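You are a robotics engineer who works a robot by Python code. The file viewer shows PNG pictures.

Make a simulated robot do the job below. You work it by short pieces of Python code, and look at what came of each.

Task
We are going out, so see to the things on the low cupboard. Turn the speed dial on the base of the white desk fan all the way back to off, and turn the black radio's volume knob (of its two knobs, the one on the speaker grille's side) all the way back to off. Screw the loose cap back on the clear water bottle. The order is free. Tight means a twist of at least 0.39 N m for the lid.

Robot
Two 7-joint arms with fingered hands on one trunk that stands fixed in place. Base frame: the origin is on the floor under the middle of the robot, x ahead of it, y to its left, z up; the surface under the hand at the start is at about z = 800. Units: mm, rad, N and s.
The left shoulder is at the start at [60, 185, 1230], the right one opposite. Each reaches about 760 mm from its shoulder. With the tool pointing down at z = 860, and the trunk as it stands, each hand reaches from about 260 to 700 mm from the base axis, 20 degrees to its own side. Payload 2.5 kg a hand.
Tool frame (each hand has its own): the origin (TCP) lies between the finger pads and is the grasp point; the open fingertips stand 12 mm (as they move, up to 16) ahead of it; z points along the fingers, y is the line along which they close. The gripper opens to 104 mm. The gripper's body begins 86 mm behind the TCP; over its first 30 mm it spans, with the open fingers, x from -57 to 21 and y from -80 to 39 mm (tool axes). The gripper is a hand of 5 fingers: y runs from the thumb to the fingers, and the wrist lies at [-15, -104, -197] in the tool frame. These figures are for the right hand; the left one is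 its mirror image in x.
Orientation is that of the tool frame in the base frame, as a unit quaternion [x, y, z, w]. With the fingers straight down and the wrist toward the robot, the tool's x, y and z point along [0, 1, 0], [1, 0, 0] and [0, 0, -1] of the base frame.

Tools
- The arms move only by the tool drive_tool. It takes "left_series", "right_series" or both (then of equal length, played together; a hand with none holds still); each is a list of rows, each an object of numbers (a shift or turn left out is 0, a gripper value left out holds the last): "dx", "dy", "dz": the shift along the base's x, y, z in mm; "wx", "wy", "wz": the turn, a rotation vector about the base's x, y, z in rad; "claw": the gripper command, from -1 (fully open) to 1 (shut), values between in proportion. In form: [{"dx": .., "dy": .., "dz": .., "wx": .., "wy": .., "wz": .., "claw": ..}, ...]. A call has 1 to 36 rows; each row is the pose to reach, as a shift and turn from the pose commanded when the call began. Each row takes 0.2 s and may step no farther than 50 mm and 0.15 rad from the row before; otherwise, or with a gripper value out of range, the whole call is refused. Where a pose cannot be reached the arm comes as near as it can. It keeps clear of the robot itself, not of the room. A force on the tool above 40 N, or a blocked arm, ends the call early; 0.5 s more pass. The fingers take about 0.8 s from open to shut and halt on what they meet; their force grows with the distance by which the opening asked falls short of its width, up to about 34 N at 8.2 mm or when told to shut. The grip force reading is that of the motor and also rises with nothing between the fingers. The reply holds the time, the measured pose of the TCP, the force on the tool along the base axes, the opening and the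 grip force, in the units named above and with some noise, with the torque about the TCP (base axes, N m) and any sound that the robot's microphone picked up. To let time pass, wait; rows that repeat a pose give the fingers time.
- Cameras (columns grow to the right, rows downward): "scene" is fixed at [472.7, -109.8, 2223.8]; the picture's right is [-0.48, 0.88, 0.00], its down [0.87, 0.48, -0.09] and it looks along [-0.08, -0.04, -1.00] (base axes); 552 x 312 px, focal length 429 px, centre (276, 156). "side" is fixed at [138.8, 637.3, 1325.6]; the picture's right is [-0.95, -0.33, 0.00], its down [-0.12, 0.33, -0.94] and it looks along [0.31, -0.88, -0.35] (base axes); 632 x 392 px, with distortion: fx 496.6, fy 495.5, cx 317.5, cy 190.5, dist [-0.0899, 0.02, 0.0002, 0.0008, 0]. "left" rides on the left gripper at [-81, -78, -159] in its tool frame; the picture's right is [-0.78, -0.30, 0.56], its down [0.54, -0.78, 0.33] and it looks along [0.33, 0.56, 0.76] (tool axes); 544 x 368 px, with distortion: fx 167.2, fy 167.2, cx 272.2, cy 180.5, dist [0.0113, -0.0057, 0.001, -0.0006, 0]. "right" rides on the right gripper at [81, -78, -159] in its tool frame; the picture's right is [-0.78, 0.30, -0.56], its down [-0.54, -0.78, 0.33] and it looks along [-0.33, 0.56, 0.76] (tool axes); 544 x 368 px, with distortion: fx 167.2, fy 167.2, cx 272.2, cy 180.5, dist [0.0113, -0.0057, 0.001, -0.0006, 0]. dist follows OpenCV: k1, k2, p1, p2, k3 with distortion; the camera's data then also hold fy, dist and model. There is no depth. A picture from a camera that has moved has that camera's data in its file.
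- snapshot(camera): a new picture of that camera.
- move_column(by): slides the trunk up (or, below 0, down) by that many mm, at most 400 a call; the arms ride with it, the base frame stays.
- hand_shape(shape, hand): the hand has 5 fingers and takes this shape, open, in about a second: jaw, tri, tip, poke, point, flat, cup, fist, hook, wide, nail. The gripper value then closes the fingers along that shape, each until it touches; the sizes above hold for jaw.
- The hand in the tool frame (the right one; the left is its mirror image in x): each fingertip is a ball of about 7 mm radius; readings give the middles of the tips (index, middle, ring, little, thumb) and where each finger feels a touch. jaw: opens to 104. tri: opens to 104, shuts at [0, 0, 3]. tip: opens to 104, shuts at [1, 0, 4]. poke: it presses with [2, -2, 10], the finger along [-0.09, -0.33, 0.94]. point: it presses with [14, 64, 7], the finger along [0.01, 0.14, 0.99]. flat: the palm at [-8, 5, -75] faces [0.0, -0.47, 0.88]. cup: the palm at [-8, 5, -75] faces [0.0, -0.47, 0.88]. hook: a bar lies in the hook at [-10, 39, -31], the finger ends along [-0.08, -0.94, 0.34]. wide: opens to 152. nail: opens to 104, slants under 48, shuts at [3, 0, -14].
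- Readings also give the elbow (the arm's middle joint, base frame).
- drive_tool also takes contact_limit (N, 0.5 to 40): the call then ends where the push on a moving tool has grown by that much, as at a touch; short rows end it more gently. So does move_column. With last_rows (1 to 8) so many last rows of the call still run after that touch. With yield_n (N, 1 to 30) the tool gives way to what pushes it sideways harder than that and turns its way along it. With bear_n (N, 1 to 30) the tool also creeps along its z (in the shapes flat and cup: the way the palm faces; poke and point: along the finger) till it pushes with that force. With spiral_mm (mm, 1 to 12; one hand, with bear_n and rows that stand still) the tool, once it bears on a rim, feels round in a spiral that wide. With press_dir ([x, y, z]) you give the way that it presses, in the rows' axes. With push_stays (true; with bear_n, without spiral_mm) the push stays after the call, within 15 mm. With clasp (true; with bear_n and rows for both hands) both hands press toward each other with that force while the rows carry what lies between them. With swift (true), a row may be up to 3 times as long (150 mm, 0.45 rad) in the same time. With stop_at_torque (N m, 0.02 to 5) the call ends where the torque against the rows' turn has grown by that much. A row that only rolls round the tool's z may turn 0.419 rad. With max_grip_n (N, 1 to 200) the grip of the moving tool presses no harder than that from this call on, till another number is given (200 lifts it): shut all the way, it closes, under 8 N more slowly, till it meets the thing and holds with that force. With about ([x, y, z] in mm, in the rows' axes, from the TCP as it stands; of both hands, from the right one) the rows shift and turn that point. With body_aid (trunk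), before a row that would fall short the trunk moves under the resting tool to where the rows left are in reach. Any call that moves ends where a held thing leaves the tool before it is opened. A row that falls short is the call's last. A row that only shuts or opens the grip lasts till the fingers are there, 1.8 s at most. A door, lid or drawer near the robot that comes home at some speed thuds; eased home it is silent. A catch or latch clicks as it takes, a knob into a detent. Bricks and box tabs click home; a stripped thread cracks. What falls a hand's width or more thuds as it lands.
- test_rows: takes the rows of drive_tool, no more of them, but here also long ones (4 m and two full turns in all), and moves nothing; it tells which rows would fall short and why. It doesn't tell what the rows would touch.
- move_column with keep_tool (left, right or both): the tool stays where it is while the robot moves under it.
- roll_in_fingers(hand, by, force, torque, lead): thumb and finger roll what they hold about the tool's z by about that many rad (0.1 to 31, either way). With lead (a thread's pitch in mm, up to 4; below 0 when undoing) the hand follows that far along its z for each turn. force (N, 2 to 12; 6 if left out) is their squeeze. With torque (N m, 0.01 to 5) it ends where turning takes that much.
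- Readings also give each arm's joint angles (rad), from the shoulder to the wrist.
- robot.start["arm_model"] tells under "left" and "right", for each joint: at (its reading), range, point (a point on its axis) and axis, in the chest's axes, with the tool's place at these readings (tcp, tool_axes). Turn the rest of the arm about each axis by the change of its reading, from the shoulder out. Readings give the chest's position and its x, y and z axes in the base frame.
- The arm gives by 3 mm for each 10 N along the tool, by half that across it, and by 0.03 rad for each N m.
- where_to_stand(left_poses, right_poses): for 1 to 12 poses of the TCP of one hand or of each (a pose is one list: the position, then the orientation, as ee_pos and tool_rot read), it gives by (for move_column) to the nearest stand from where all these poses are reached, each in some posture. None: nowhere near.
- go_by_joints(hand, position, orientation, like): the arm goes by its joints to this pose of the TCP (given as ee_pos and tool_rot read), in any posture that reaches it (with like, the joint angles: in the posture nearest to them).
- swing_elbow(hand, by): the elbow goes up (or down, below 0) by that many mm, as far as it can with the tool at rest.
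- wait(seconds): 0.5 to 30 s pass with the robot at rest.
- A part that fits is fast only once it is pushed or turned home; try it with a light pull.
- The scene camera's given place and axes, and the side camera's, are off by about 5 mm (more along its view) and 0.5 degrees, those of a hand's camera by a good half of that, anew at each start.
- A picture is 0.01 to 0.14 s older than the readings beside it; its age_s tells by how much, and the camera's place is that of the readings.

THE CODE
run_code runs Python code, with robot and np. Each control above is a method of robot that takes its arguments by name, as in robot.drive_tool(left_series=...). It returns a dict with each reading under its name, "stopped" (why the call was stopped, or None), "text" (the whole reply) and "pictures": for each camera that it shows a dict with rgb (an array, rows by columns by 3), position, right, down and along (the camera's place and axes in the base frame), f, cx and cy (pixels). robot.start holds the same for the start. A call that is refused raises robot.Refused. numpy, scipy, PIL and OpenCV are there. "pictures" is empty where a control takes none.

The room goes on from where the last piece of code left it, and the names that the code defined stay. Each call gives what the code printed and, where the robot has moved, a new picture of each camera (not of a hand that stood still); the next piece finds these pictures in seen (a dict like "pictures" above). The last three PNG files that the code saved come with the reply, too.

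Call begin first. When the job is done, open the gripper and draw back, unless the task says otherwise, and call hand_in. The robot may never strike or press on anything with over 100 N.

Request:
begin()

```text
The code runs in /workdir/runs/start0.
time_s: 0.0
left_ee_pos: [426.2, 128.0, 1222.2]
left_tool_rot: [0.707, 0.707, 0.0, 0.001]
left_force: [-0.7, -1.0, -1.1]
left_moment: [-0.01, 0.01, 0.0]
left_grip_width: 103.4
left_grasp_force: 0.0
left_shape: jaw
left_fingertips: [[-5.7, 58.0, 2.3], [11.7, 59.3, 4.2], [28.3, 60.0, 0.5], [42.6, 56.9, -18.4], [0.0, -58.6, 1.8]]
left_joint angles: [2.04, 0.824, -1.375, 1.974, 1.487, -1.677, 1.136]
left_elbow: [238.6, 369.6, 1322.6]
right_ee_pos: [386.6, -241.7, 1128.1]
right_tool_rot: [0.707, 0.707, 0.0, 0.001]
right_force: [-0.5, 0.4, -0.2]
right_moment: [0.01, 0.01, 0.01]
right_grip_width: 103.6
right_grasp_force: 0.1
right_shape: jaw
right_fingertips: [[5.9, 57.6, 2.3], [-11.9, 59.0, 3.4], [-27.6, 58.7, 0.1], [-43.2, 57.4, -19.0], [0.6, -58.9, 2.2]]
right_joint angles: [-0.063, 1.991, 0.314, 2.304, -1.616, 1.037, -2.185]
right_elbow: [83.7, -427.8, 1344.9]
trunk travel left (down, up): [-625.0, 315.0]
chest position: [-0.3, -0.5, 1230.6]
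chest axes: [[1.0, 0.0, 0.0], [0.0, 1.0, 0.0], [0.0, 0.0, 1.0]]
at 0 s; pictures: scene, right, left, side
```

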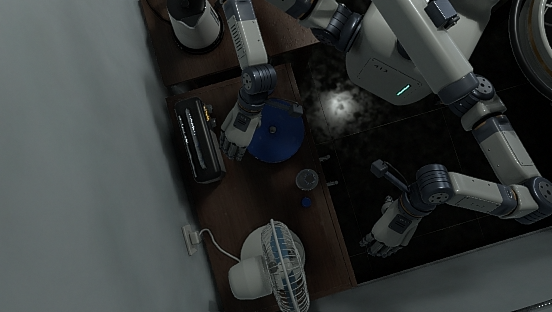

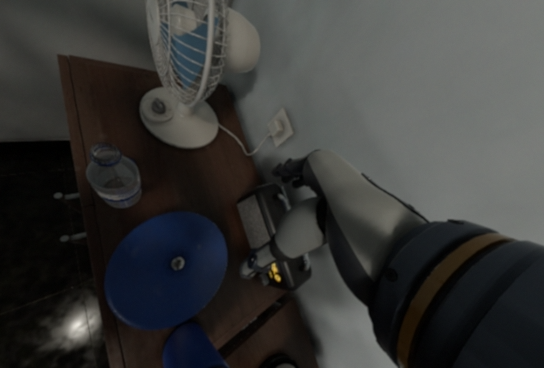

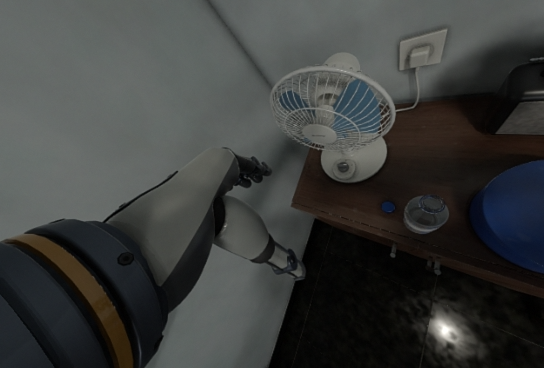

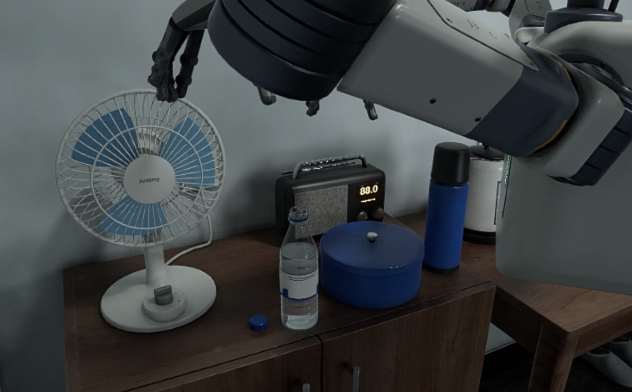

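```python
import cv2, numpy as np
from PIL import Image
S=robot.start
print(S.keys())
for k,p in S['pictures'].items():
    print(k,{a:(b if a!='rgb' else b.shape) for a,b in p.items()})
print(S['arm_model'])
def up(p,name,box=None,s=3,gam=0.7):
    im=p['rgb']
    if box: im=im[box[1]:box[3],box[0]:box[2]]
    im=(255*(im/255.)**gam).astype(np.uint8)
    im=cv2.resize(im,None,fx=s,fy=s,interpolation=cv2.INTER_CUBIC)
    Image.fromarray(im).save(name)
up(S['pictures']['side'],'a.png',(30,70,520,392),3)
up(S['pictures']['scene'],'b.png',(140,0,420,312),4)
up(S['pictures']['left'],'c.png',(240,20,544,300),4)
```

```text
dict_keys(['stopped', 'text', 'time_s', 'left_ee_pos', 'left_tool_rot', 'left_force', 'left_moment', 'left_grip_width', 'left_grasp_force', 'left_shape', 'left_fingertips', 'left_joint angles', 'left_elbow', 'right_ee_pos', 'right_tool_rot', 'right_force', 'right_moment', 'right_grip_width', 'right_grasp_force', 'right_shape', 'right_fingertips', 'right_joint angles', 'right_elbow', 'trunk travel left (down, up)', 'chest position', 'chest axes', 'pictures', 'arm_model'])
scene {'position': array([ 472.7, -109.8, 2223.8]), 'right': array([-0.4838,  0.8752,  0.    ]), 'down': array([ 0.8717,  0.4819, -0.0888]), 'along': array([-0.0777, -0.0429, -0.9961]), 'f': 428.6, 'cx': 276.0, 'cy': 156.0, 'age_s': 0.041, 'rgb': (312, 552, 3)}
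right {'position': array([ 306.6, -163.4, 1288.1]), 'right': array([ 0.2973, -0.7763,  0.5558]), 'down': array([-0.7753, -0.536 , -0.3341]), 'along': array([ 0.5573, -0.3317, -0.7613]), 'f': 167.2, 'cx': 272.2, 'cy': 180.5, 'fy': 167.2, 'dist': array([ 0.0113, -0.0057,  0.001 , -0.0006,  0.    ]), 'model': 'radial', 'age_s': 0.022, 'rgb': (368, 544, 3)}
left {'position': array([ 347.1,   48.7, 1383.6]), 'right': array([-0.2954, -0.7773, -0.5554]), 'down': array([-0.7771,  0.5337, -0.3336]), 'along': array([ 0.5558,  0.333 , -0.7617]), 'f': 167.2, 'cx': 272.2, 'cy': 180.5, 'fy': 167.2, 'dist': array([ 0.0113, -0.0057,  0.001 , -0.0006,  0.    ]), 'model': 'radial', 'age_s': 0.047, 'rgb': (368, 544, 3)}
side {'position': array([ 138.8,  637.3, 1325.6]), 'right': array([-0.9453, -0.3263,  0.    ]), 'down': array([-0.1156,  0.3348, -0.9352]), 'along': array([ 0.3052, -0.884 , -0.3542]), 'f': 496.6, 'cx': 317.5, 'cy': 190.5, 'fy': 495.5, 'dist': array([-0.0899,  0.02  ,  0.0002,  0.0008,  0.    ]), 'model': 'radial', 'age_s': 0.049, 'rgb': (392, 632, 3)}
{'left': {'at': [2.04029, 0.82345, -1.37602, 1.97344, 1.48615, -1.67674, 1.13551], 'range': [[-1.15192, 2.96706], [-0.40143, 2.56563], [-2.56563, 2.56563], [0.03491, 2.51327], [-2.86234, 2.86234], [-2.00713, 2.00713], [-3.00197, 3.00197]], 'point': [[60.0, 126.2, 0.0], [60.0, 185.0, 0.0], [109.1, 244.4, 24.9], [234.8, 369.7, 93.0], [272.9, 303.0, 130.7], [321.0, 143.7, 190.4], [354.1, 143.7, 146.5]], 'axis': [[0.0, -1.0, 0.0], [-0.4524, 0.0, 0.8918], [-0.6062, -0.7335, -0.3075], [0.5705, -0.1316, -0.8107], [-0.2723, 0.901, -0.3378], [-0.7239, -0.4231, -0.545], [-0.6016, 0.0004, 0.7988]], 'slides': [False, False, False, False, False, False, False], 'tcp': [425.5, 128.6, -6.9], 'tool_axes': [[-0.001, 1.0, -0.0012], [1.0, 0.001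, -0.0003], [-0.0003, -0.0012, -1.0]]}, 'right': {'at': [-0.06213, 1.9916, 0.31381, 2.30349, -1.6167, 1.03673, -2.18428], 'range': [[-1.15192, 2.96706], [-0.40143, 2.56563], [-2.56563, 2.56563], [0.03491, 2.51327], [-2.86234, 2.86234], [-2.00713, 2.00713], [-3.00197, 3.00197]], 'point': [[60.0, -126.2, 0.0], [60.0, -185.0, 0.0], [62.1, -258.9, 33.0], [86.2, -428.9, 114.5], [157.9, -382.2, 114.6], [281.9, -257.7, 95.6], [315.1, -257.7, 51.6]], 'axis': [[0.0, -1.0, 0.0], [-0.9981, 0.0, 0.0621], [0.0254, -0.9128, 0.4076], [-0.2541, 0.3885, 0.8857], [0.7017, 0.7043, -0.1076], [-0.6532, 0.5757, -0.4917], [0.602, 0.001, -0.7985]], 'slides': [False, False, False, False, False, False, False], 'tcp': [386.4, -242.5, -101.6], 'tool_axes': [[-0.0006, 1.0, 0.0008], [1.0, 0.0006, 0.0002], [0.0002, 0.0008, -1.0]]}}
at 0 s; pictures: a.png, b.png, c.png
```

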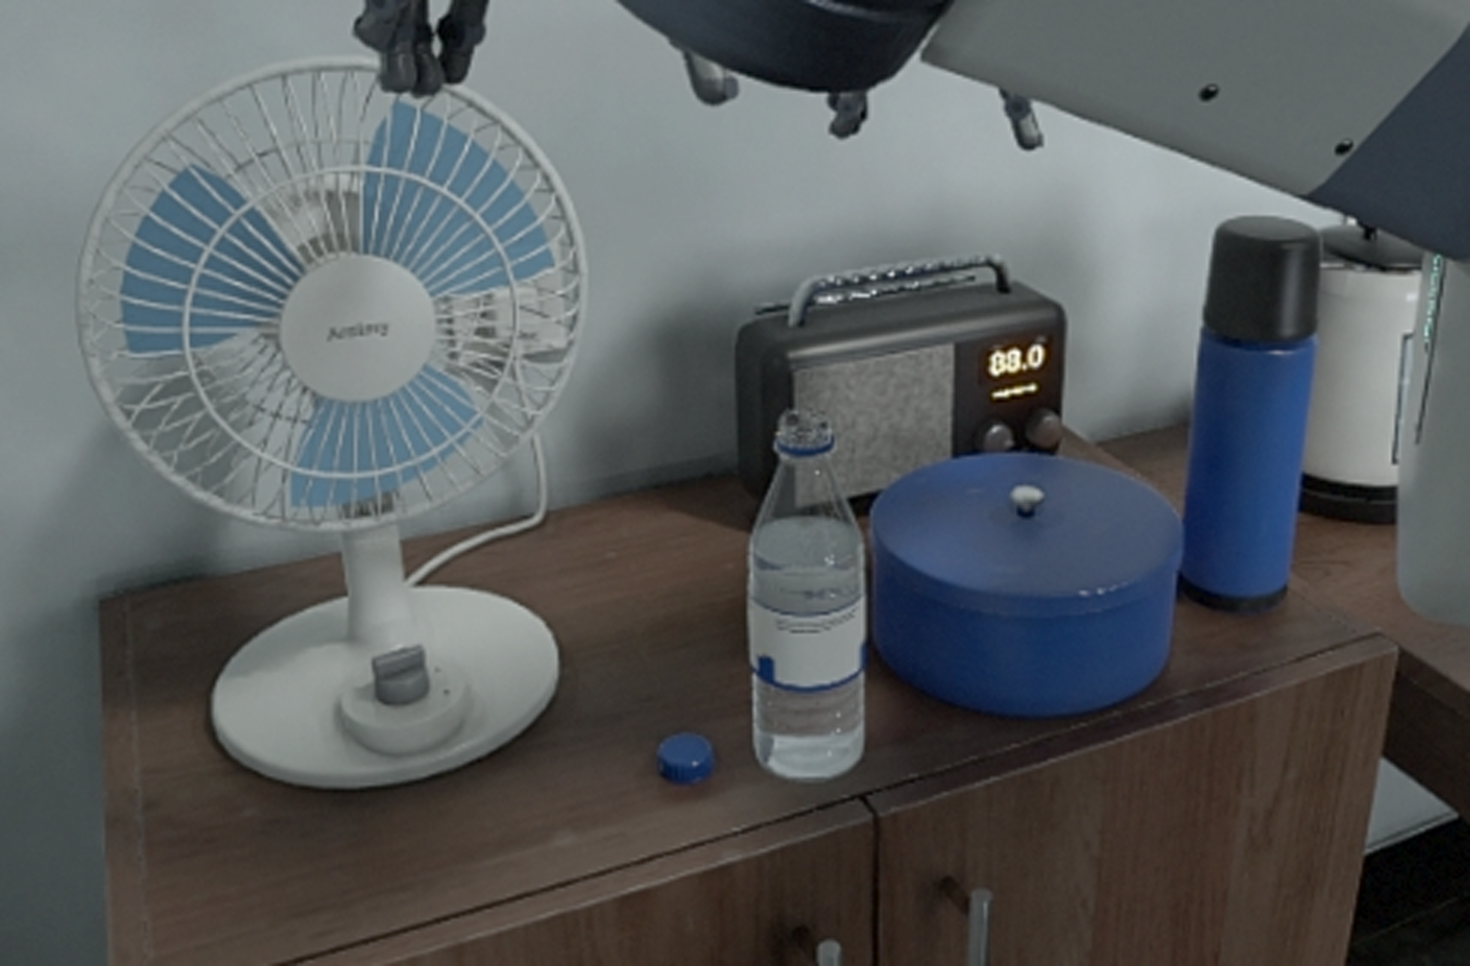

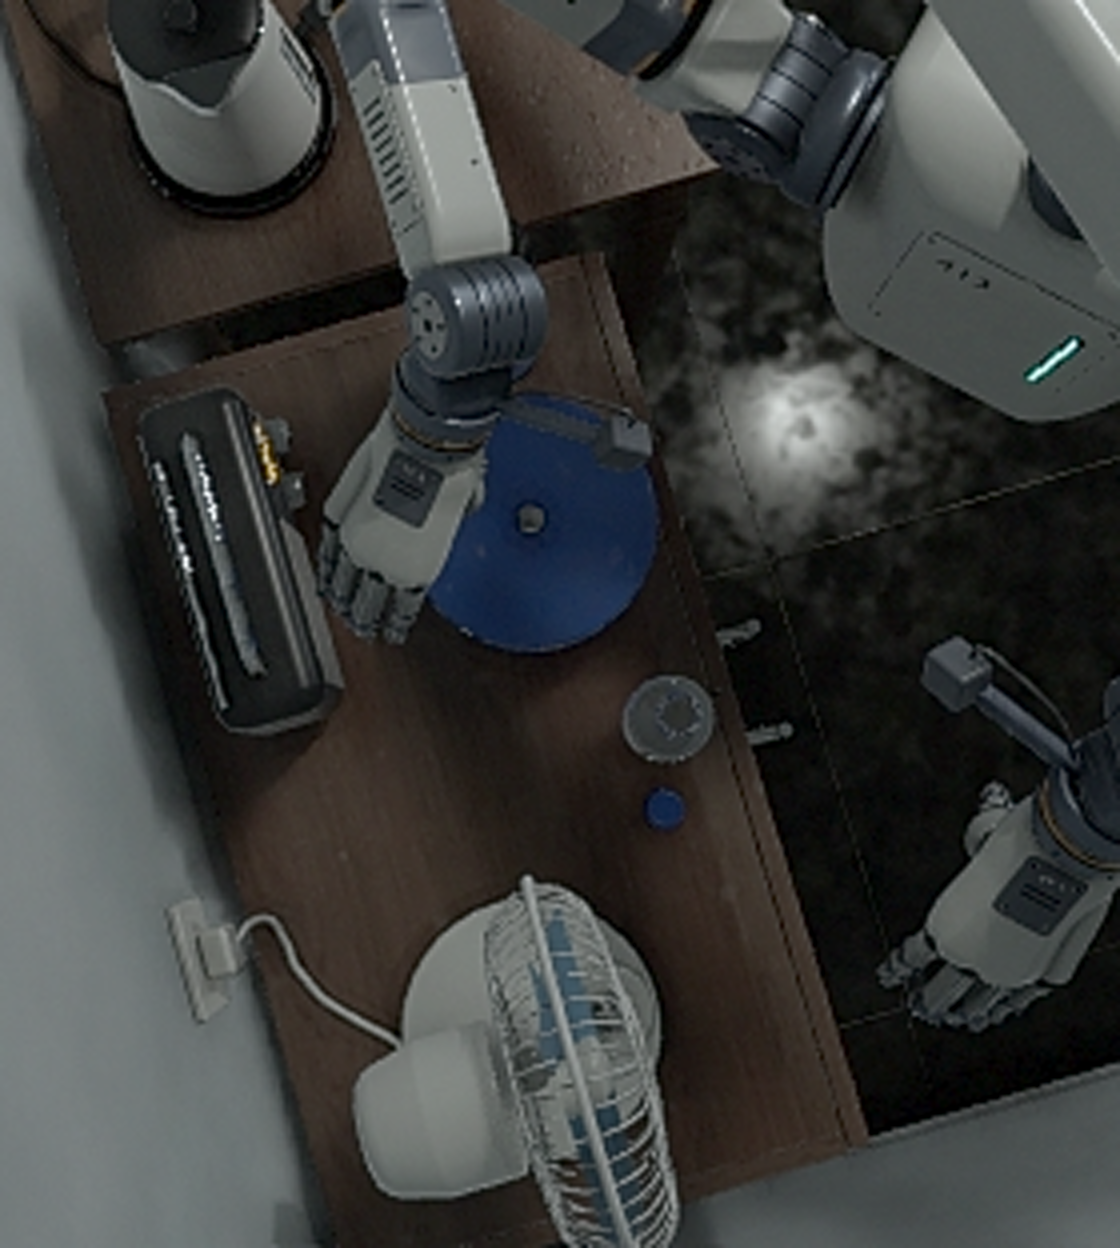

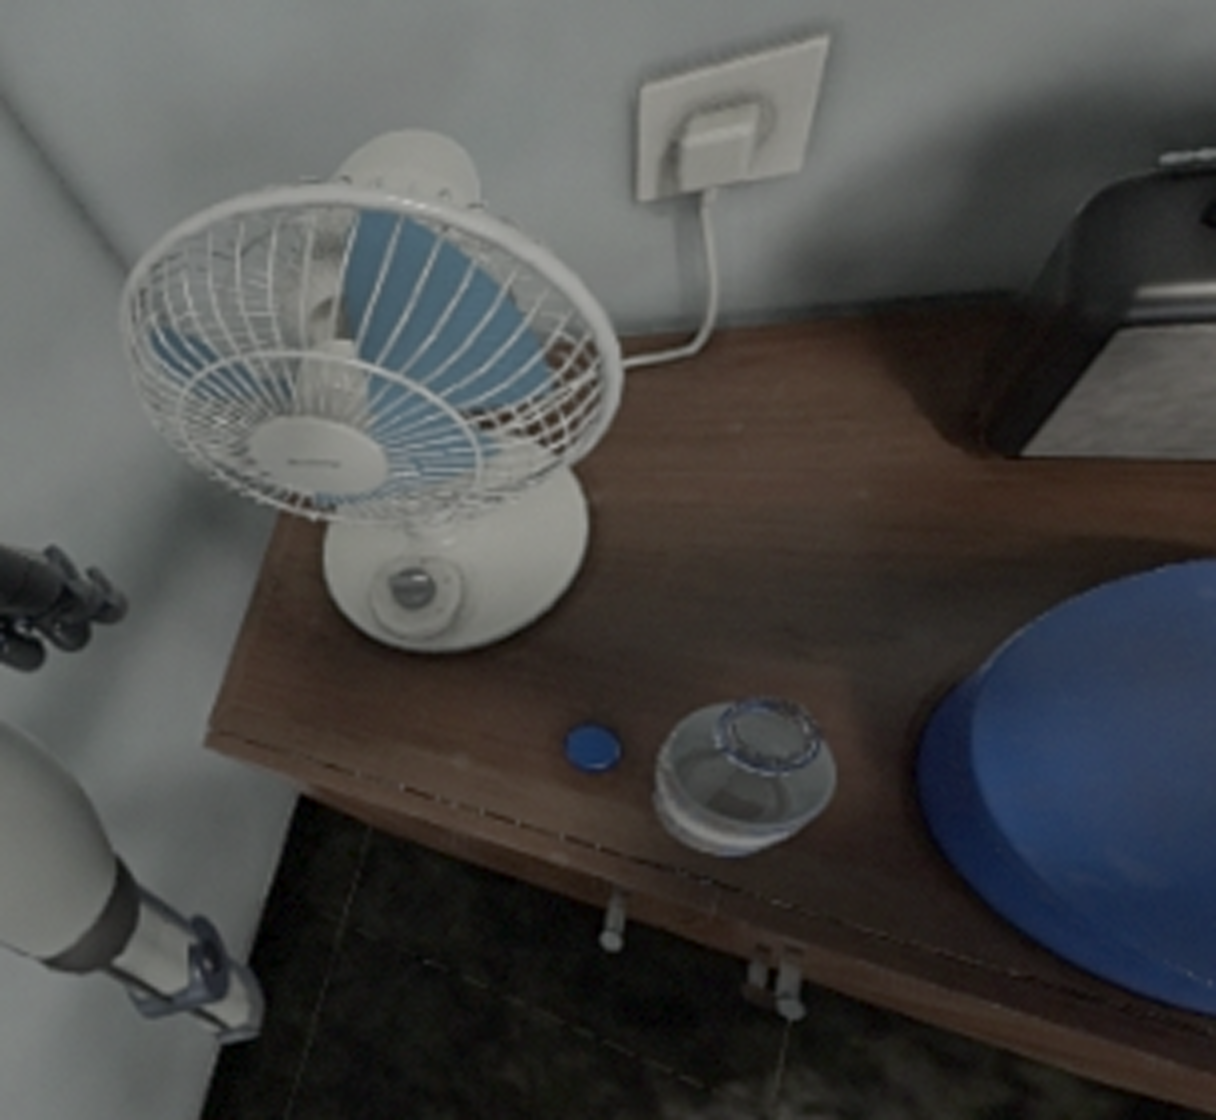

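```python
from scipy.spatial.transform import Rotation as Rot
np.set_printoptions(precision=1,suppress=True)
def K(p): 
    return np.array([[p['f'],0,p['cx']],[0,p.get('fy',p['f']),p['cy']],[0,0,1.]])
def Rm(p):
    R=np.array([p['right'],p['down'],p['along']],float)
    u,s,v=np.linalg.svd(R); return u@v
def ray(p,u,v):
    d=np.array(p.get('dist',np.zeros(5)),float)
    n=cv2.undistortPoints(np.array([[[u,v]]],float),K(p),d)[0,0]
    r=Rm(p).T@np.array([n[0],n[1],1.]); return np.array(p['position'],float),r/np.linalg.norm(r)
def proj(p,X):
    X=np.atleast_2d(np.array(X,float))
    Xc=(Rm(p)@(X-p['position']).T).T
    d=np.array(p.get('dist',np.zeros(5)),float)
    return cv2.projectPoints(Xc,np.zeros(3),np.zeros(3),K(p),d)[0][:,0]
def tri(obs):
    A=np.zeros((3,3));b=np.zeros(3);rs=[]
    for p,u,v in obs:
        o,r=ray(p,u,v);M=np.eye(3)-np.outer(r,r);A+=M;b+=M@o;rs.append((o,M))
    X=np.linalg.solve(A,b)
    return X,np.array([np.linalg.norm(M@(X-o)) for o,M in rs])
def onz(p,u,v,z):
    o,r=ray(p,u,v); return o+r*(z-o[2])/r[2]
P=S['pictures'];sd,sc,L,Rr=P['side'],P['scene'],P['left'],P['right']
def a(u,v): return (sd,30+(u+.5)/3-.5,70+(v+.5)/3-.5)
def b(u,v): return (sc,140+(u+.5)/4-.5,(v+.5)/4-.5)
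def c(u,v): return (L,240+(u+.5)/4-.5,20+(v+.5)/4-.5)
print('cap',tri([a(686,748),b(664,808),c(592,746)]))
print('neck',tri([a(804,420),b(679,712),c(770,733),(Rr,104,153)]))
print('dial',tri([a(399,657),c(411,585),(Rr,158,105)]))
print('potknob',tri([a(1025,494),b(531,518),(Rr,178,263)]))
print('vol',tri([a(997,438),b(297,488)]))
print('tune',tri([a(1045,428),b(283,432)]))
print('corner FL',tri([b(866,1143),c(207,743),(Rr,58,55)]))
print('corner FR',tri([a(1397,645),b(603,253)]))
print('fan hub',tri([a(358,328),c(315,462)]))
print('corner BR',onz(*b(105,392),800))
print('bottle base', onz(*a(808,750),800))
up(Rr,'a.png',(40,0,340,368),4)
```

```text
cap (array([457.4,  -8.4, 819.2]), array([11.2, 11.6,  0.4]))
neck (array([ 394.7,  -46. , 1014.8]), array([12.8,  9.2,  1.6,  4.2]))
dial (array([622. ,  29.1, 859.6]), array([11.6,  3.7,  8.3]))
potknob (array([ 311.6, -212.9,  910.7]), array([10.8,  9.6,  1.7]))
vol (array([ 375.6, -392.9,  866.4]), array([9.6, 9.6]))
tune (array([ 343.3, -424.8,  866.7]), array([11.3, 11.3]))
corner FL (array([606.9, 257.7, 811.2]), array([3. , 5.7, 3.5]))
corner FR (array([  71.1, -280.2,  806.1]), array([9.3, 9.3]))
fan hub (array([ 616.4,   40.6, 1068.6]), array([6.2, 6.2]))
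corner BR [ 368.3 -592.3  800. ]
bottle base [410.9 -50.  800. ]
at 0 s; pictures: a.png
```

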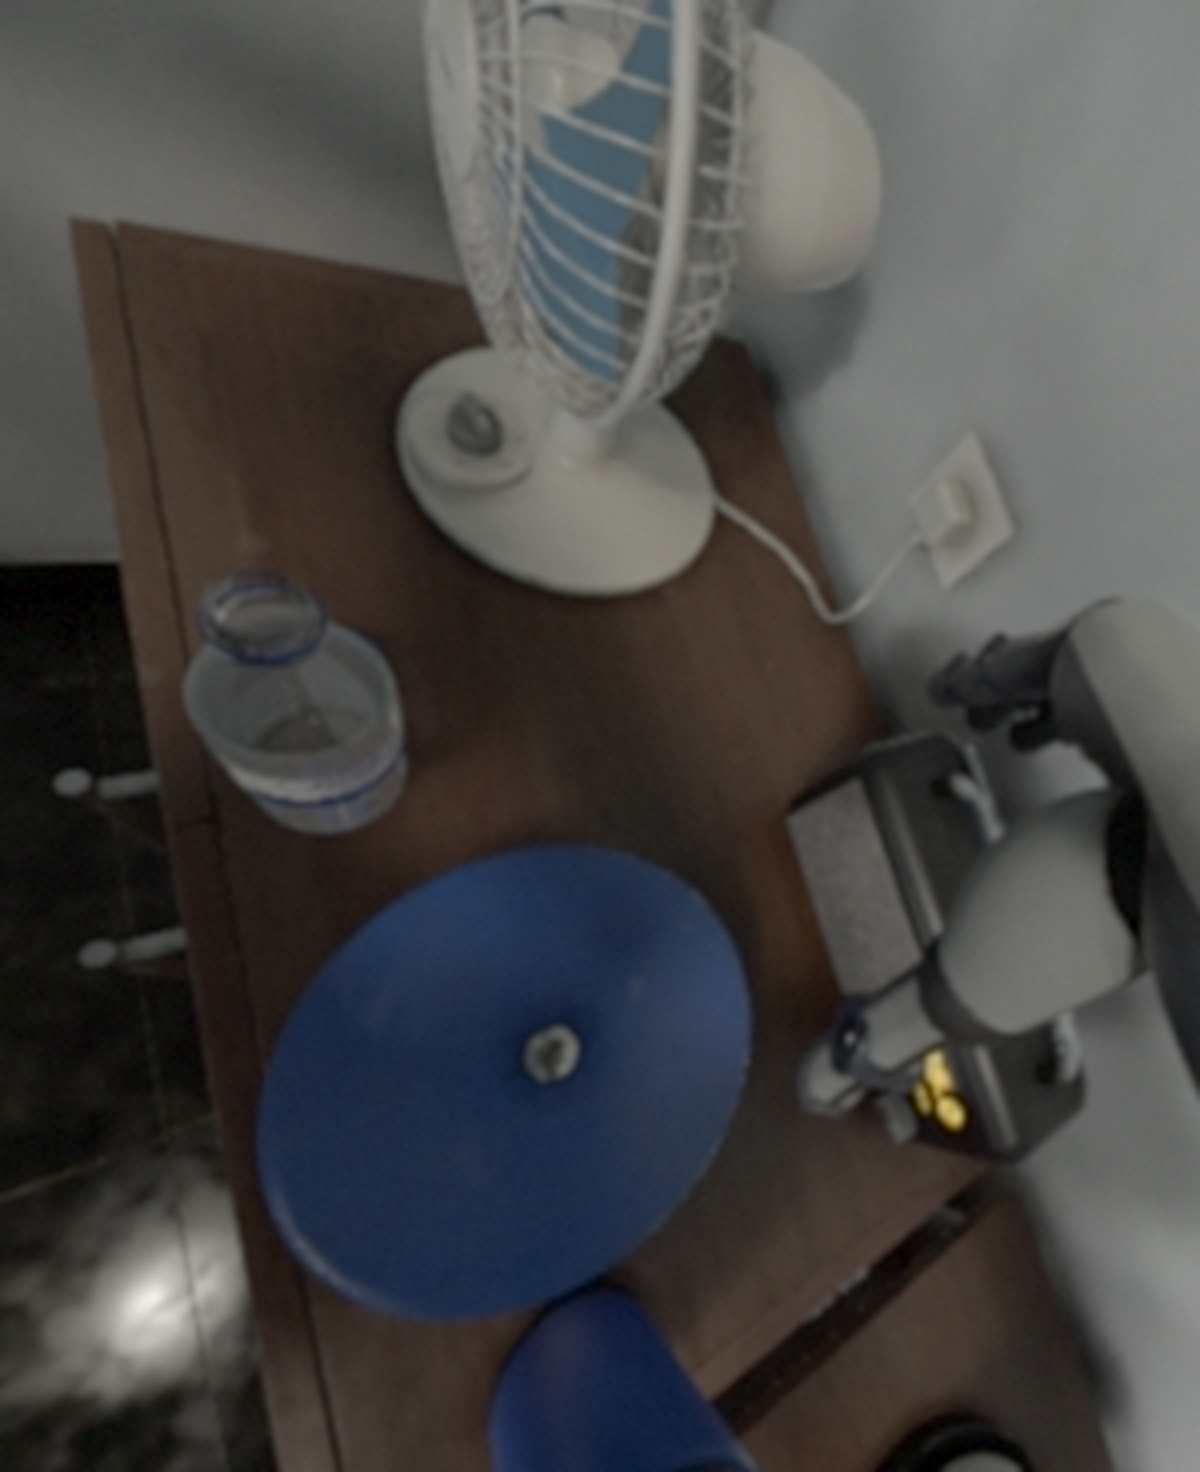

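```python
T=np.array([1,1,0])/2**.5; N=np.array([1,-1,0])/2**.5; Z=np.array([0,0,1.])
def tn(X): X=np.array(X,float); return np.array([X@T,X@N,X[2]])
def W(t,n,z): return t*T+n*N+z*Z
print('left wall',tn(onz(sc,357,283,0)),tn(onz(sc,550,231,0)))
print('flask base',tn(onz(*a(1232,585),800)))
fb=onz(*a(1232,585),800)
for z in (1000,1040,1060,1080): print(z,proj(sd,fb+[0,0,z-800]), a(1267,228)[1:])
print('socket',tn(tri([b(218,952),c(718,130),(Rr,40+950/4,500/4)])[0]))
last=S
def pose(h): 
    return np.array(last[h+'_ee_pos'],float),Rot.from_quat(last[h+'_tool_rot'])
def show(r,h=None):
    print('t',r['time_s'],'stopped:',r['stopped'])
    for x in ([h] if h else ['left','right']):
        print(x,'tnz',tn(r[x+'_ee_pos']),'xyz',r[x+'_ee_pos'],'q',r[x+'_tool_rot'],'F',r[x+'_force'],'M',r[x+'_moment'],'w',r[x+'_grip_width'],'gf',r[x+'_grasp_force'],'elbow',tn(r[x+'_elbow']),'J',r[x+'_joint angles'])
def mkrows(p0,R0,wps,step=40,ang=0.13,claw=None):
    rows=[];pp,RR=p0,R0
    for p1,R1 in wps:
        p1=np.array(p1,float)
        if R1 is None: R1=RR
        rv=(R1*RR.inv()).as_rotvec()
        n=int(max(1,np.ceil(np.linalg.norm(p1-pp)/step),np.ceil(np.linalg.norm(rv)/ang)))
        for i in range(1,n+1):
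            p=pp+(p1-pp)*i/n;R=Rot.from_rotvec(rv*i/n)*RR
            d=p-p0;w=(R*R0.inv()).as_rotvec()
            row=dict(dx=d[0],dy=d[1],dz=d[2],wx=w[0],wy=w[1],wz=w[2])
            row={k:float(v) for k,v in row.items()}
            if claw is not None: row['claw']=claw
            rows.append(row)
        pp,RR=p1,R1
    return rows
def drive(h,rows,**kw):
    global last
    r=robot.drive_tool(**{h+'_series':rows},**kw); last=r; return r
def go(h,wps,step=40,ang=0.13,claw=None,quiet=False,**kw):
    p0,R0=pose(h)
    rows=mkrows(p0,R0,wps,step,ang,claw)
    r=drive(h,rows,**kw)
    if not quiet: show(r,h)
    return r
def test(h,wps,step=40,ang=0.13):
    p0,R0=pose(h)
    rows=mkrows(p0,R0,wps,step,ang)
    if len(rows)>36: rows=mkrows(p0,R0,wps,150,0.45)
    r=robot.test_rows(**{h+'_series':rows}); print(r['text']); return r
def Rax(y,z):
    z=np.array(z,float);z/=np.linalg.norm(z);y=np.array(y,float);y-=z*(y@z);y/=np.linalg.norm(y)
    return Rot.from_matrix(np.array([np.cross(y,z),y,z]).T)
def Rd(yaw_deg,tilt_deg=0,roll_deg=0):
    # yaw: heading of tool y in base; tilt: fingers swing forward
    y=np.radians(yaw_deg);t=np.radians(tilt_deg);f=np.array([np.cos(y),np.sin(y),0])
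    R=Rax(f*np.cos(t)+Z*np.sin(t),f*np.sin(t)-Z*np.cos(t))
    return R*Rot.from_rotvec([0,0,np.radians(roll_deg)])
PICS={}
def snap(cam,name=None):
    r=robot.snapshot(camera=cam);p=r['pictures'][cam]
    if name: PICS[name]=p; p['tcp']=(np.array(r.get(cam+'_ee_pos',[0,0,0]),float),r.get(cam+'_tool_rot'))
    return p
for k in P: PICS['s_'+k]=P[k]
test('left',[(W(440,200,1100),Rd(-20)),(W(480,260,960),Rd(-30))])
print(robot.snapshot(camera='left').keys())
```

```text
left wall [801.7 141.    0. ] [ 826.2 -886.6    0. ]
flask base [-98.6 373.4 800. ]
1000 [[449.3 177.1]] (452.0, 145.66666666666669)
1040 [[451.1 158. ]] (452.0, 145.66666666666669)
1060 [[452.  148.3]] (452.0, 145.66666666666669)
1080 [[453.  138.4]] (452.0, 145.66666666666669)
socket [314.3 667.7 992.6]
every row is in reach
left fingertips at the last pose, as now bent (base frame): [[570.0, 122.0, 958.0], [579.0, 136.0, 957.0], [589.0, 150.0, 961.0], [593.0, 165.0, 980.0], [471.0, 186.0, 959.0]]
dict_keys(['stopped', 'text', 'taken', 'pictures'])
at 2 s; pictures: scene, side
```

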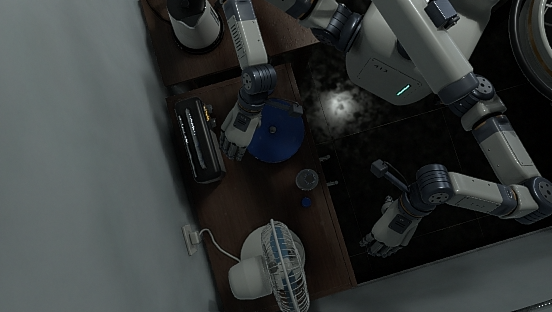

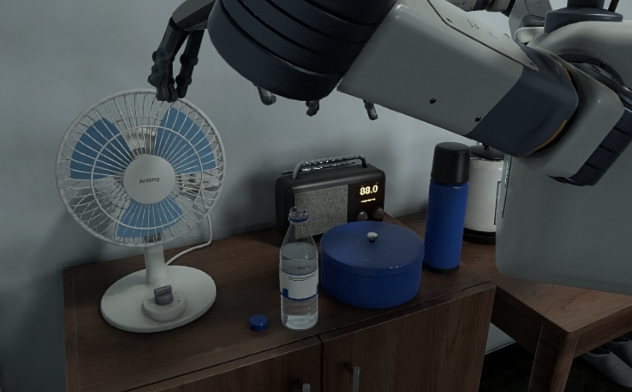

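```python
def snap(cam,name=None):
    r=robot.snapshot(camera=cam);p=r['pictures'][cam]
    if name: PICS[name]=p
    if cam in('left','right'): p['tcp']=pose(cam)
    return p
go('left',[(W(440,200,1100),Rd(-20))],claw=None)
snap('left','l1')
go('left',[(W(480,260,940),Rd(-30))])
p=snap('left','l2')
up(PICS['l1'],'a.png',(200,0,544,300),4)
up(PICS['l2'],'b.png',(200,0,544,300),4)
```

```text
t 5.4 stopped: None
left tnz [ 441.6  197.8 1100.4] xyz [452.1, 172.4, 1100.4] q [0.818, 0.575, -0.001, -0.002] F [0.0, -1.4, -1.1] M [0.01, 0.0, 0.03] w 103.6 gf 0.1 elbow [ 437.1 -157.5 1246.8] J [1.682, 1.112, -1.44, 2.053, 1.349, -1.229, 0.646]
t 6.9 stopped: None
left tnz [479.4 261.2 940.7] xyz [523.7, 154.3, 940.7] q [0.866, 0.5, 0.002, 0.0] F [-0.1, 0.6, 0.8] M [-0.02, 0.01, 0.01] w 103.6 gf 0.1 elbow [ 440.7  -97.2 1193.3] J [1.377, 0.881, -1.634, 1.628, 1.215, -0.745, 0.354]
at 7 s; pictures: scene, left, side, a.png, b.png
```

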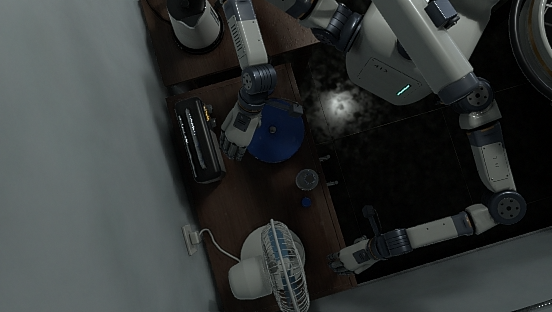

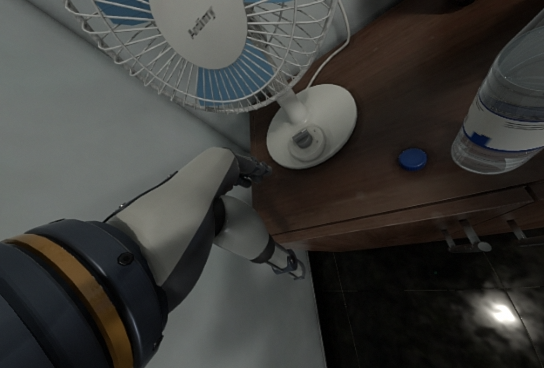

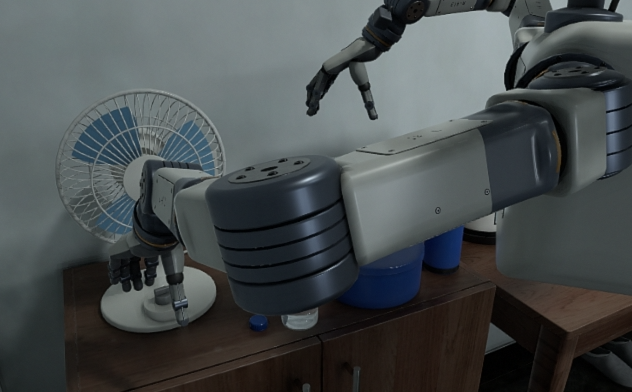

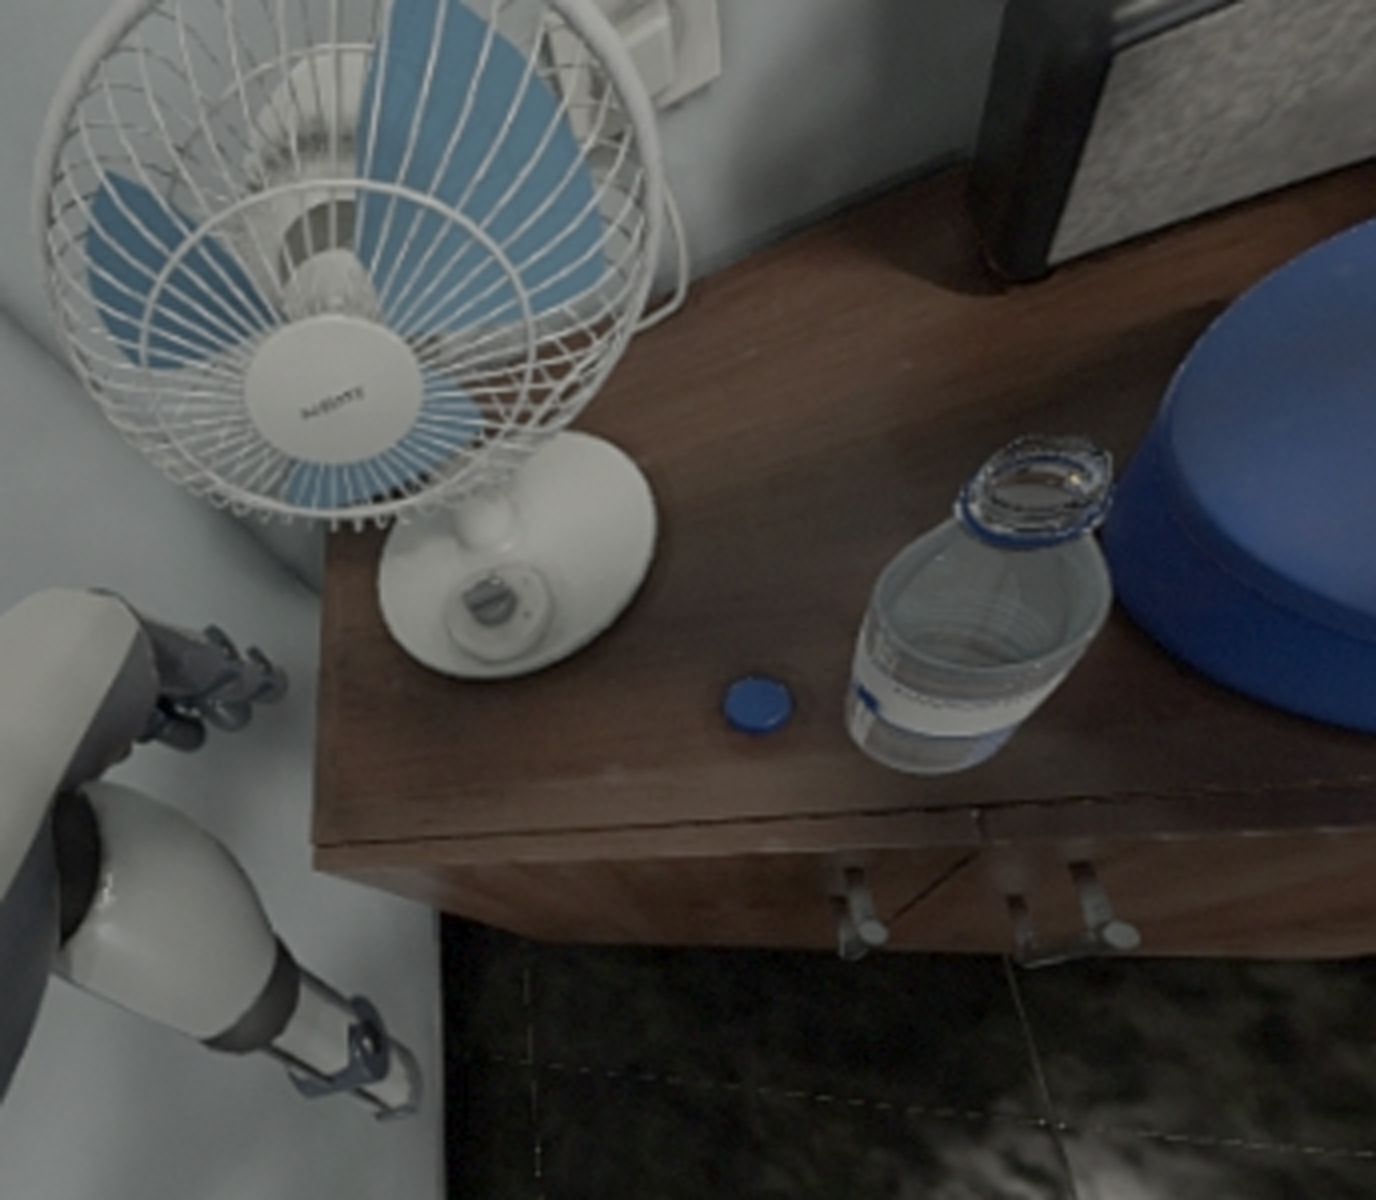

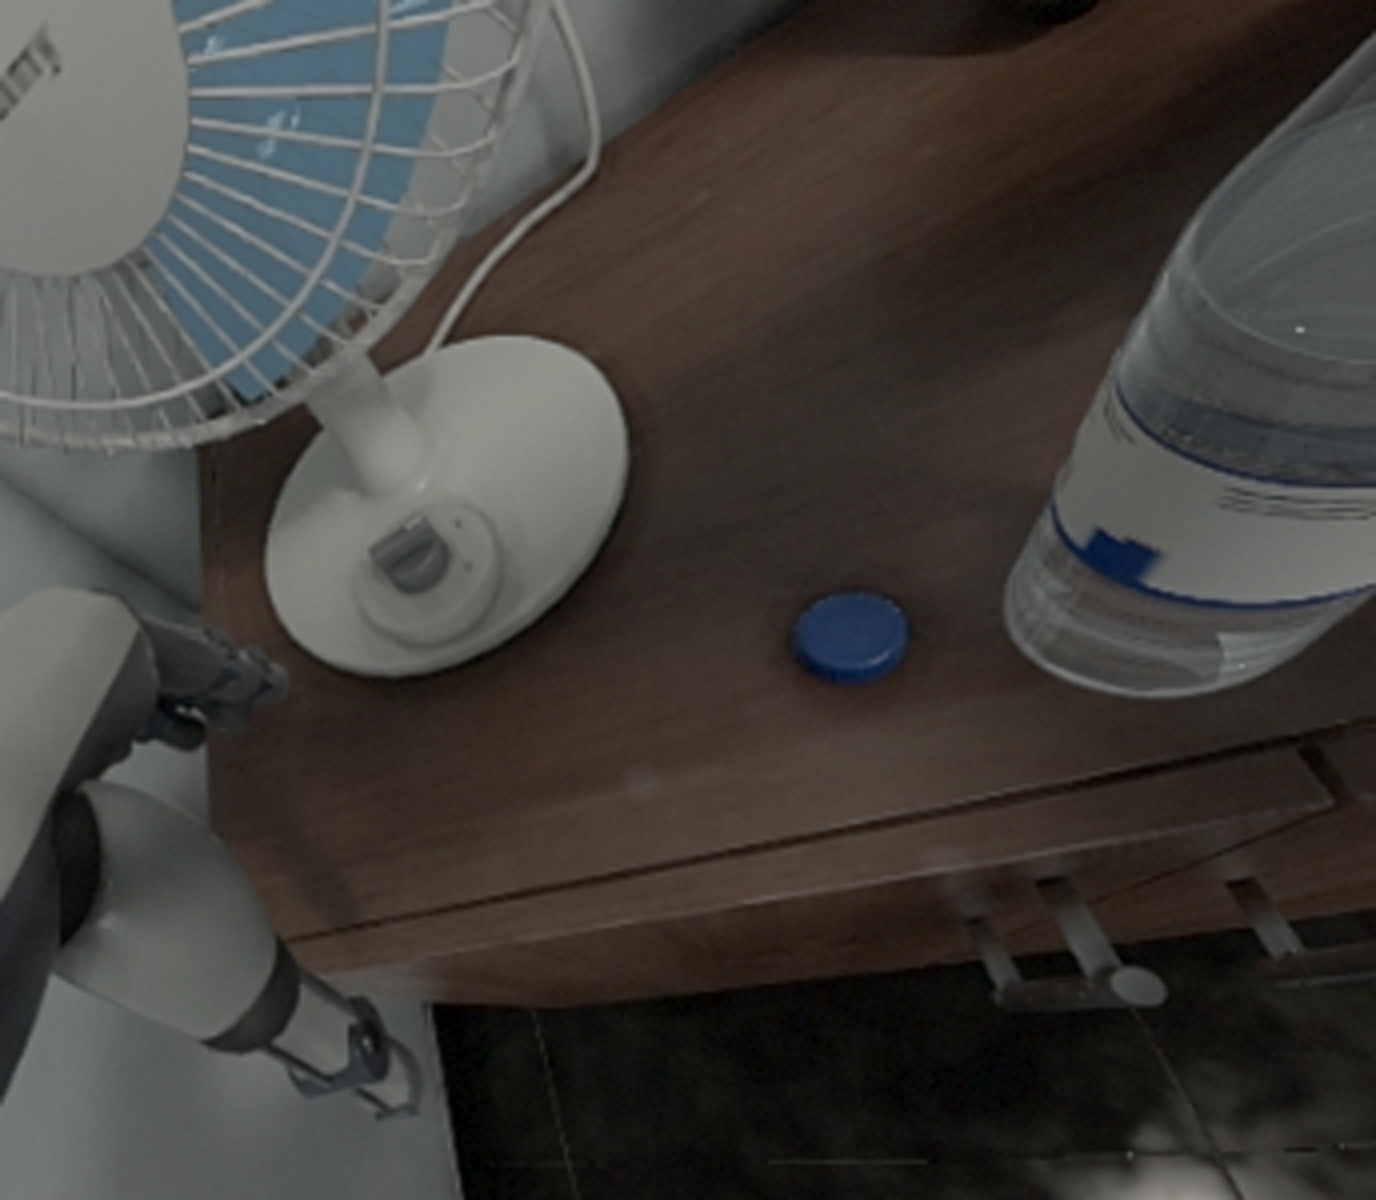

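```python
CAM={'left':np.array([-81,-78,-159.]),'right':np.array([81,-78,-159.])}
def tcp_for_cam(h,c,R): return c-R.apply(CAM[h])
R=Rd(-5,15); p=tcp_for_cam('left',W(440,300,1000),R); print(tn(p))
test('left',[(W(540,270,900),R),(p,R)])
go('left',[(W(540,270,900),R),(p,R)],step=25)
q=snap('left','l3')
u=proj(q,W(460,419,855))[0];print(u)
u=u.astype(int)
up(q,'a.png',(u[0]-60,u[1]-60,u[0]+60,u[1]+60),9)
```

```text
[576.9 337.2 866.6]
every row is in reach
left fingertips at the last pose, as now bent (base frame): [[702.0, 158.0, 879.0], [704.0, 174.0, 878.0], [706.0, 191.0, 882.0], [699.0, 207.0, 900.0], [589.0, 174.0, 849.0]]
t 11.3 stopped: None
left tnz [576.2 337.6 866.2] xyz [646.2, 168.7, 866.2] q [0.731, 0.669, 0.086, 0.097] F [1.3, -0.8, 1.0] M [-0.02, -0.03, 0.04] w 103.6 gf 0.0 elbow [ 412.3  -19.9 1126.4] J [1.117, 0.536, -1.524, 1.04, 0.524, -0.496, 1.023]
[412.4 150. ]
at 11 s; pictures: scene, left, side, a.png
```

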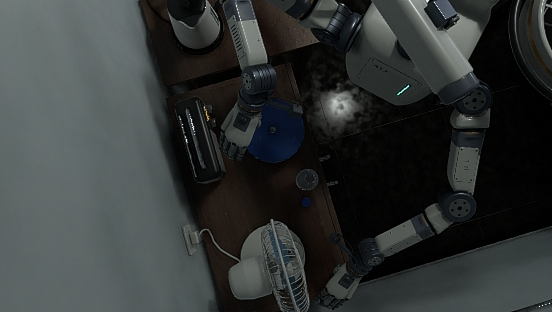

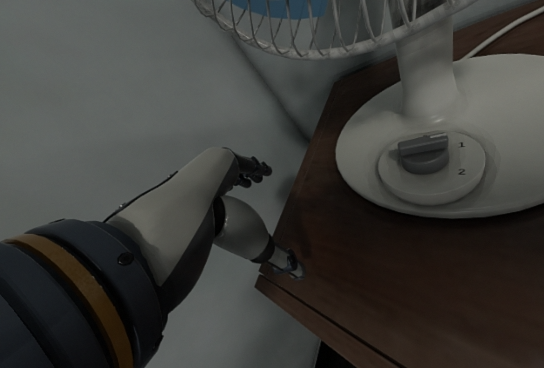

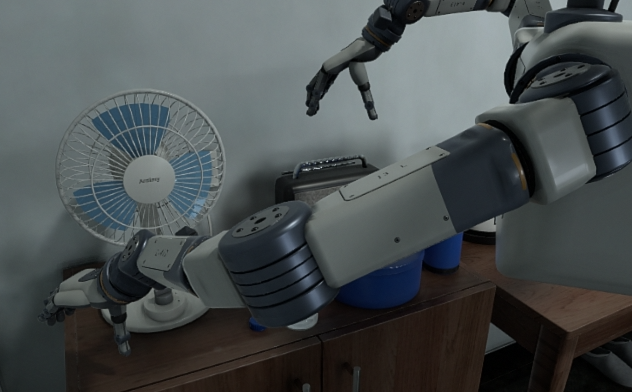

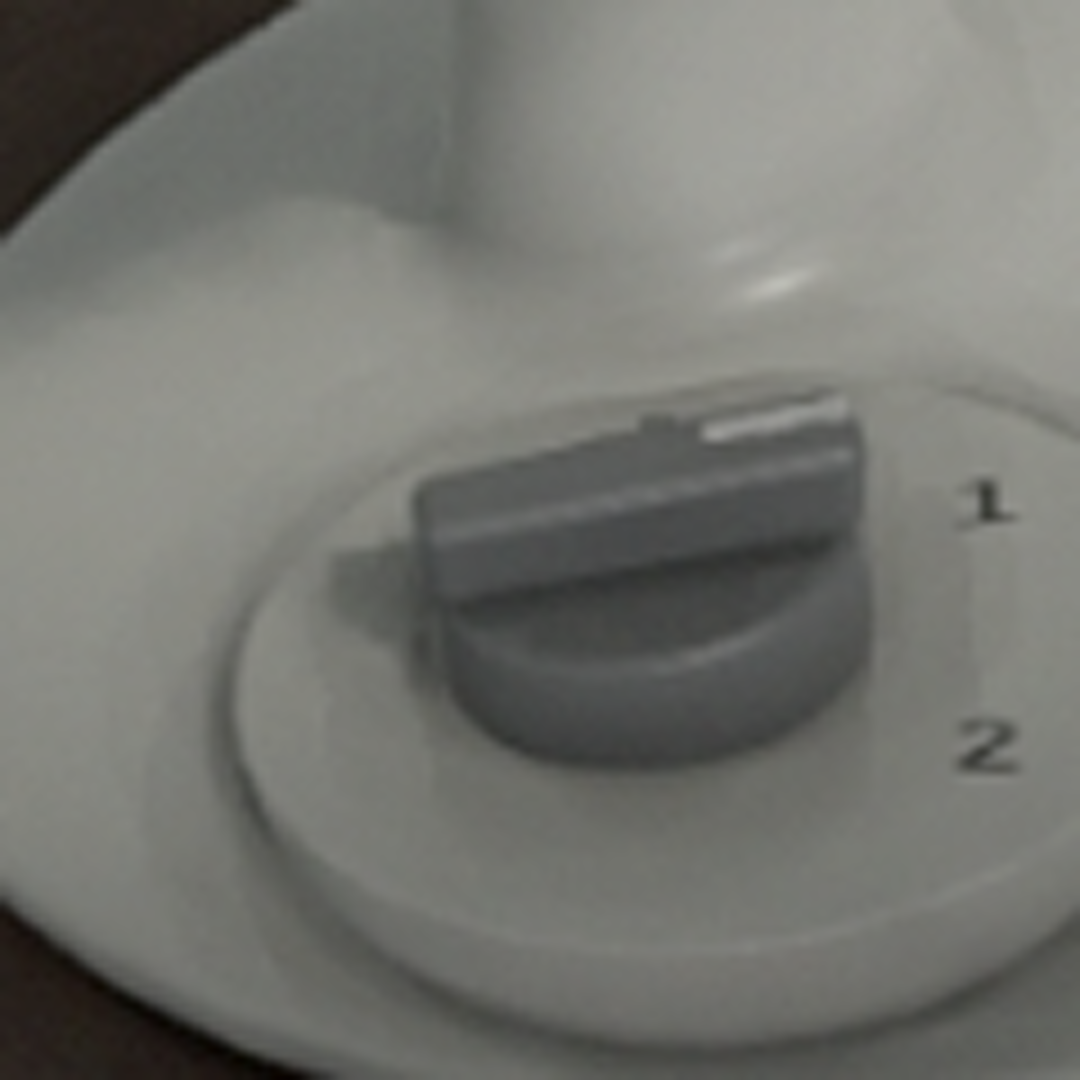

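```python
print(tn(PICS['l3']['position']))
R=Rd(-5,15); p=tcp_for_cam('left',W(385,310,1010),R); print(tn(p))
go('left',[(p,R)],step=25)
q=snap('left','l4')
def crop(q,X,name,r=40,s=12,gam=0.7,marks=None):
    u=proj(q,X)[0];u=np.round(u).astype(int)
    H,Wd=q['rgb'].shape[:2]
    x0=int(np.clip(u[0]-r,0,Wd-2*r));y0=int(np.clip(u[1]-r,0,H-2*r))
    im=q['rgb'][y0:y0+2*r,x0:x0+2*r]
    im=(255*(im/255.)**gam).astype(np.uint8)
    im=cv2.resize(im,None,fx=s,fy=s,interpolation=cv2.INTER_CUBIC)
    if marks is not None:
        for m in proj(q,marks):
            cv2.circle(im,(int((m[0]-x0+.5)*s),int((m[1]-y0+.5)*s)),2,(255,0,0),-1)
    if name: Image.fromarray(im).save(name)
    f=lambda U,V:(q,x0+(U+.5)/s-.5,y0+(V+.5)/s-.5)
    f.im=im
    return f
D0=W(460,419,855)
f4=crop(PICS['l4'],D0,'a.png',40,12)
f2=crop(PICS['l2'],D0,'b.png',24,20)
f3=crop(PICS['l3'],D0,'c.png',60,8)
```

```text
[ 437.8  298.2 1002. ]
[521.9 347.2 876.6]
t 14.4 stopped: None
left tnz [521.8 346.2 877.9] xyz [613.8, 124.2, 877.9] q [0.731, 0.67, 0.087, 0.098] F [-0.5, -0.1, -0.8] M [0.02, 0.04, -0.04] w 103.6 gf 0.1 elbow [ 410.7  -28.  1115.4] J [1.066, 0.557, -1.459, 1.295, 0.349, -0.714, 1.169]
at 14 s; pictures: scene, left, side, a.png, b.png, c.png
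```

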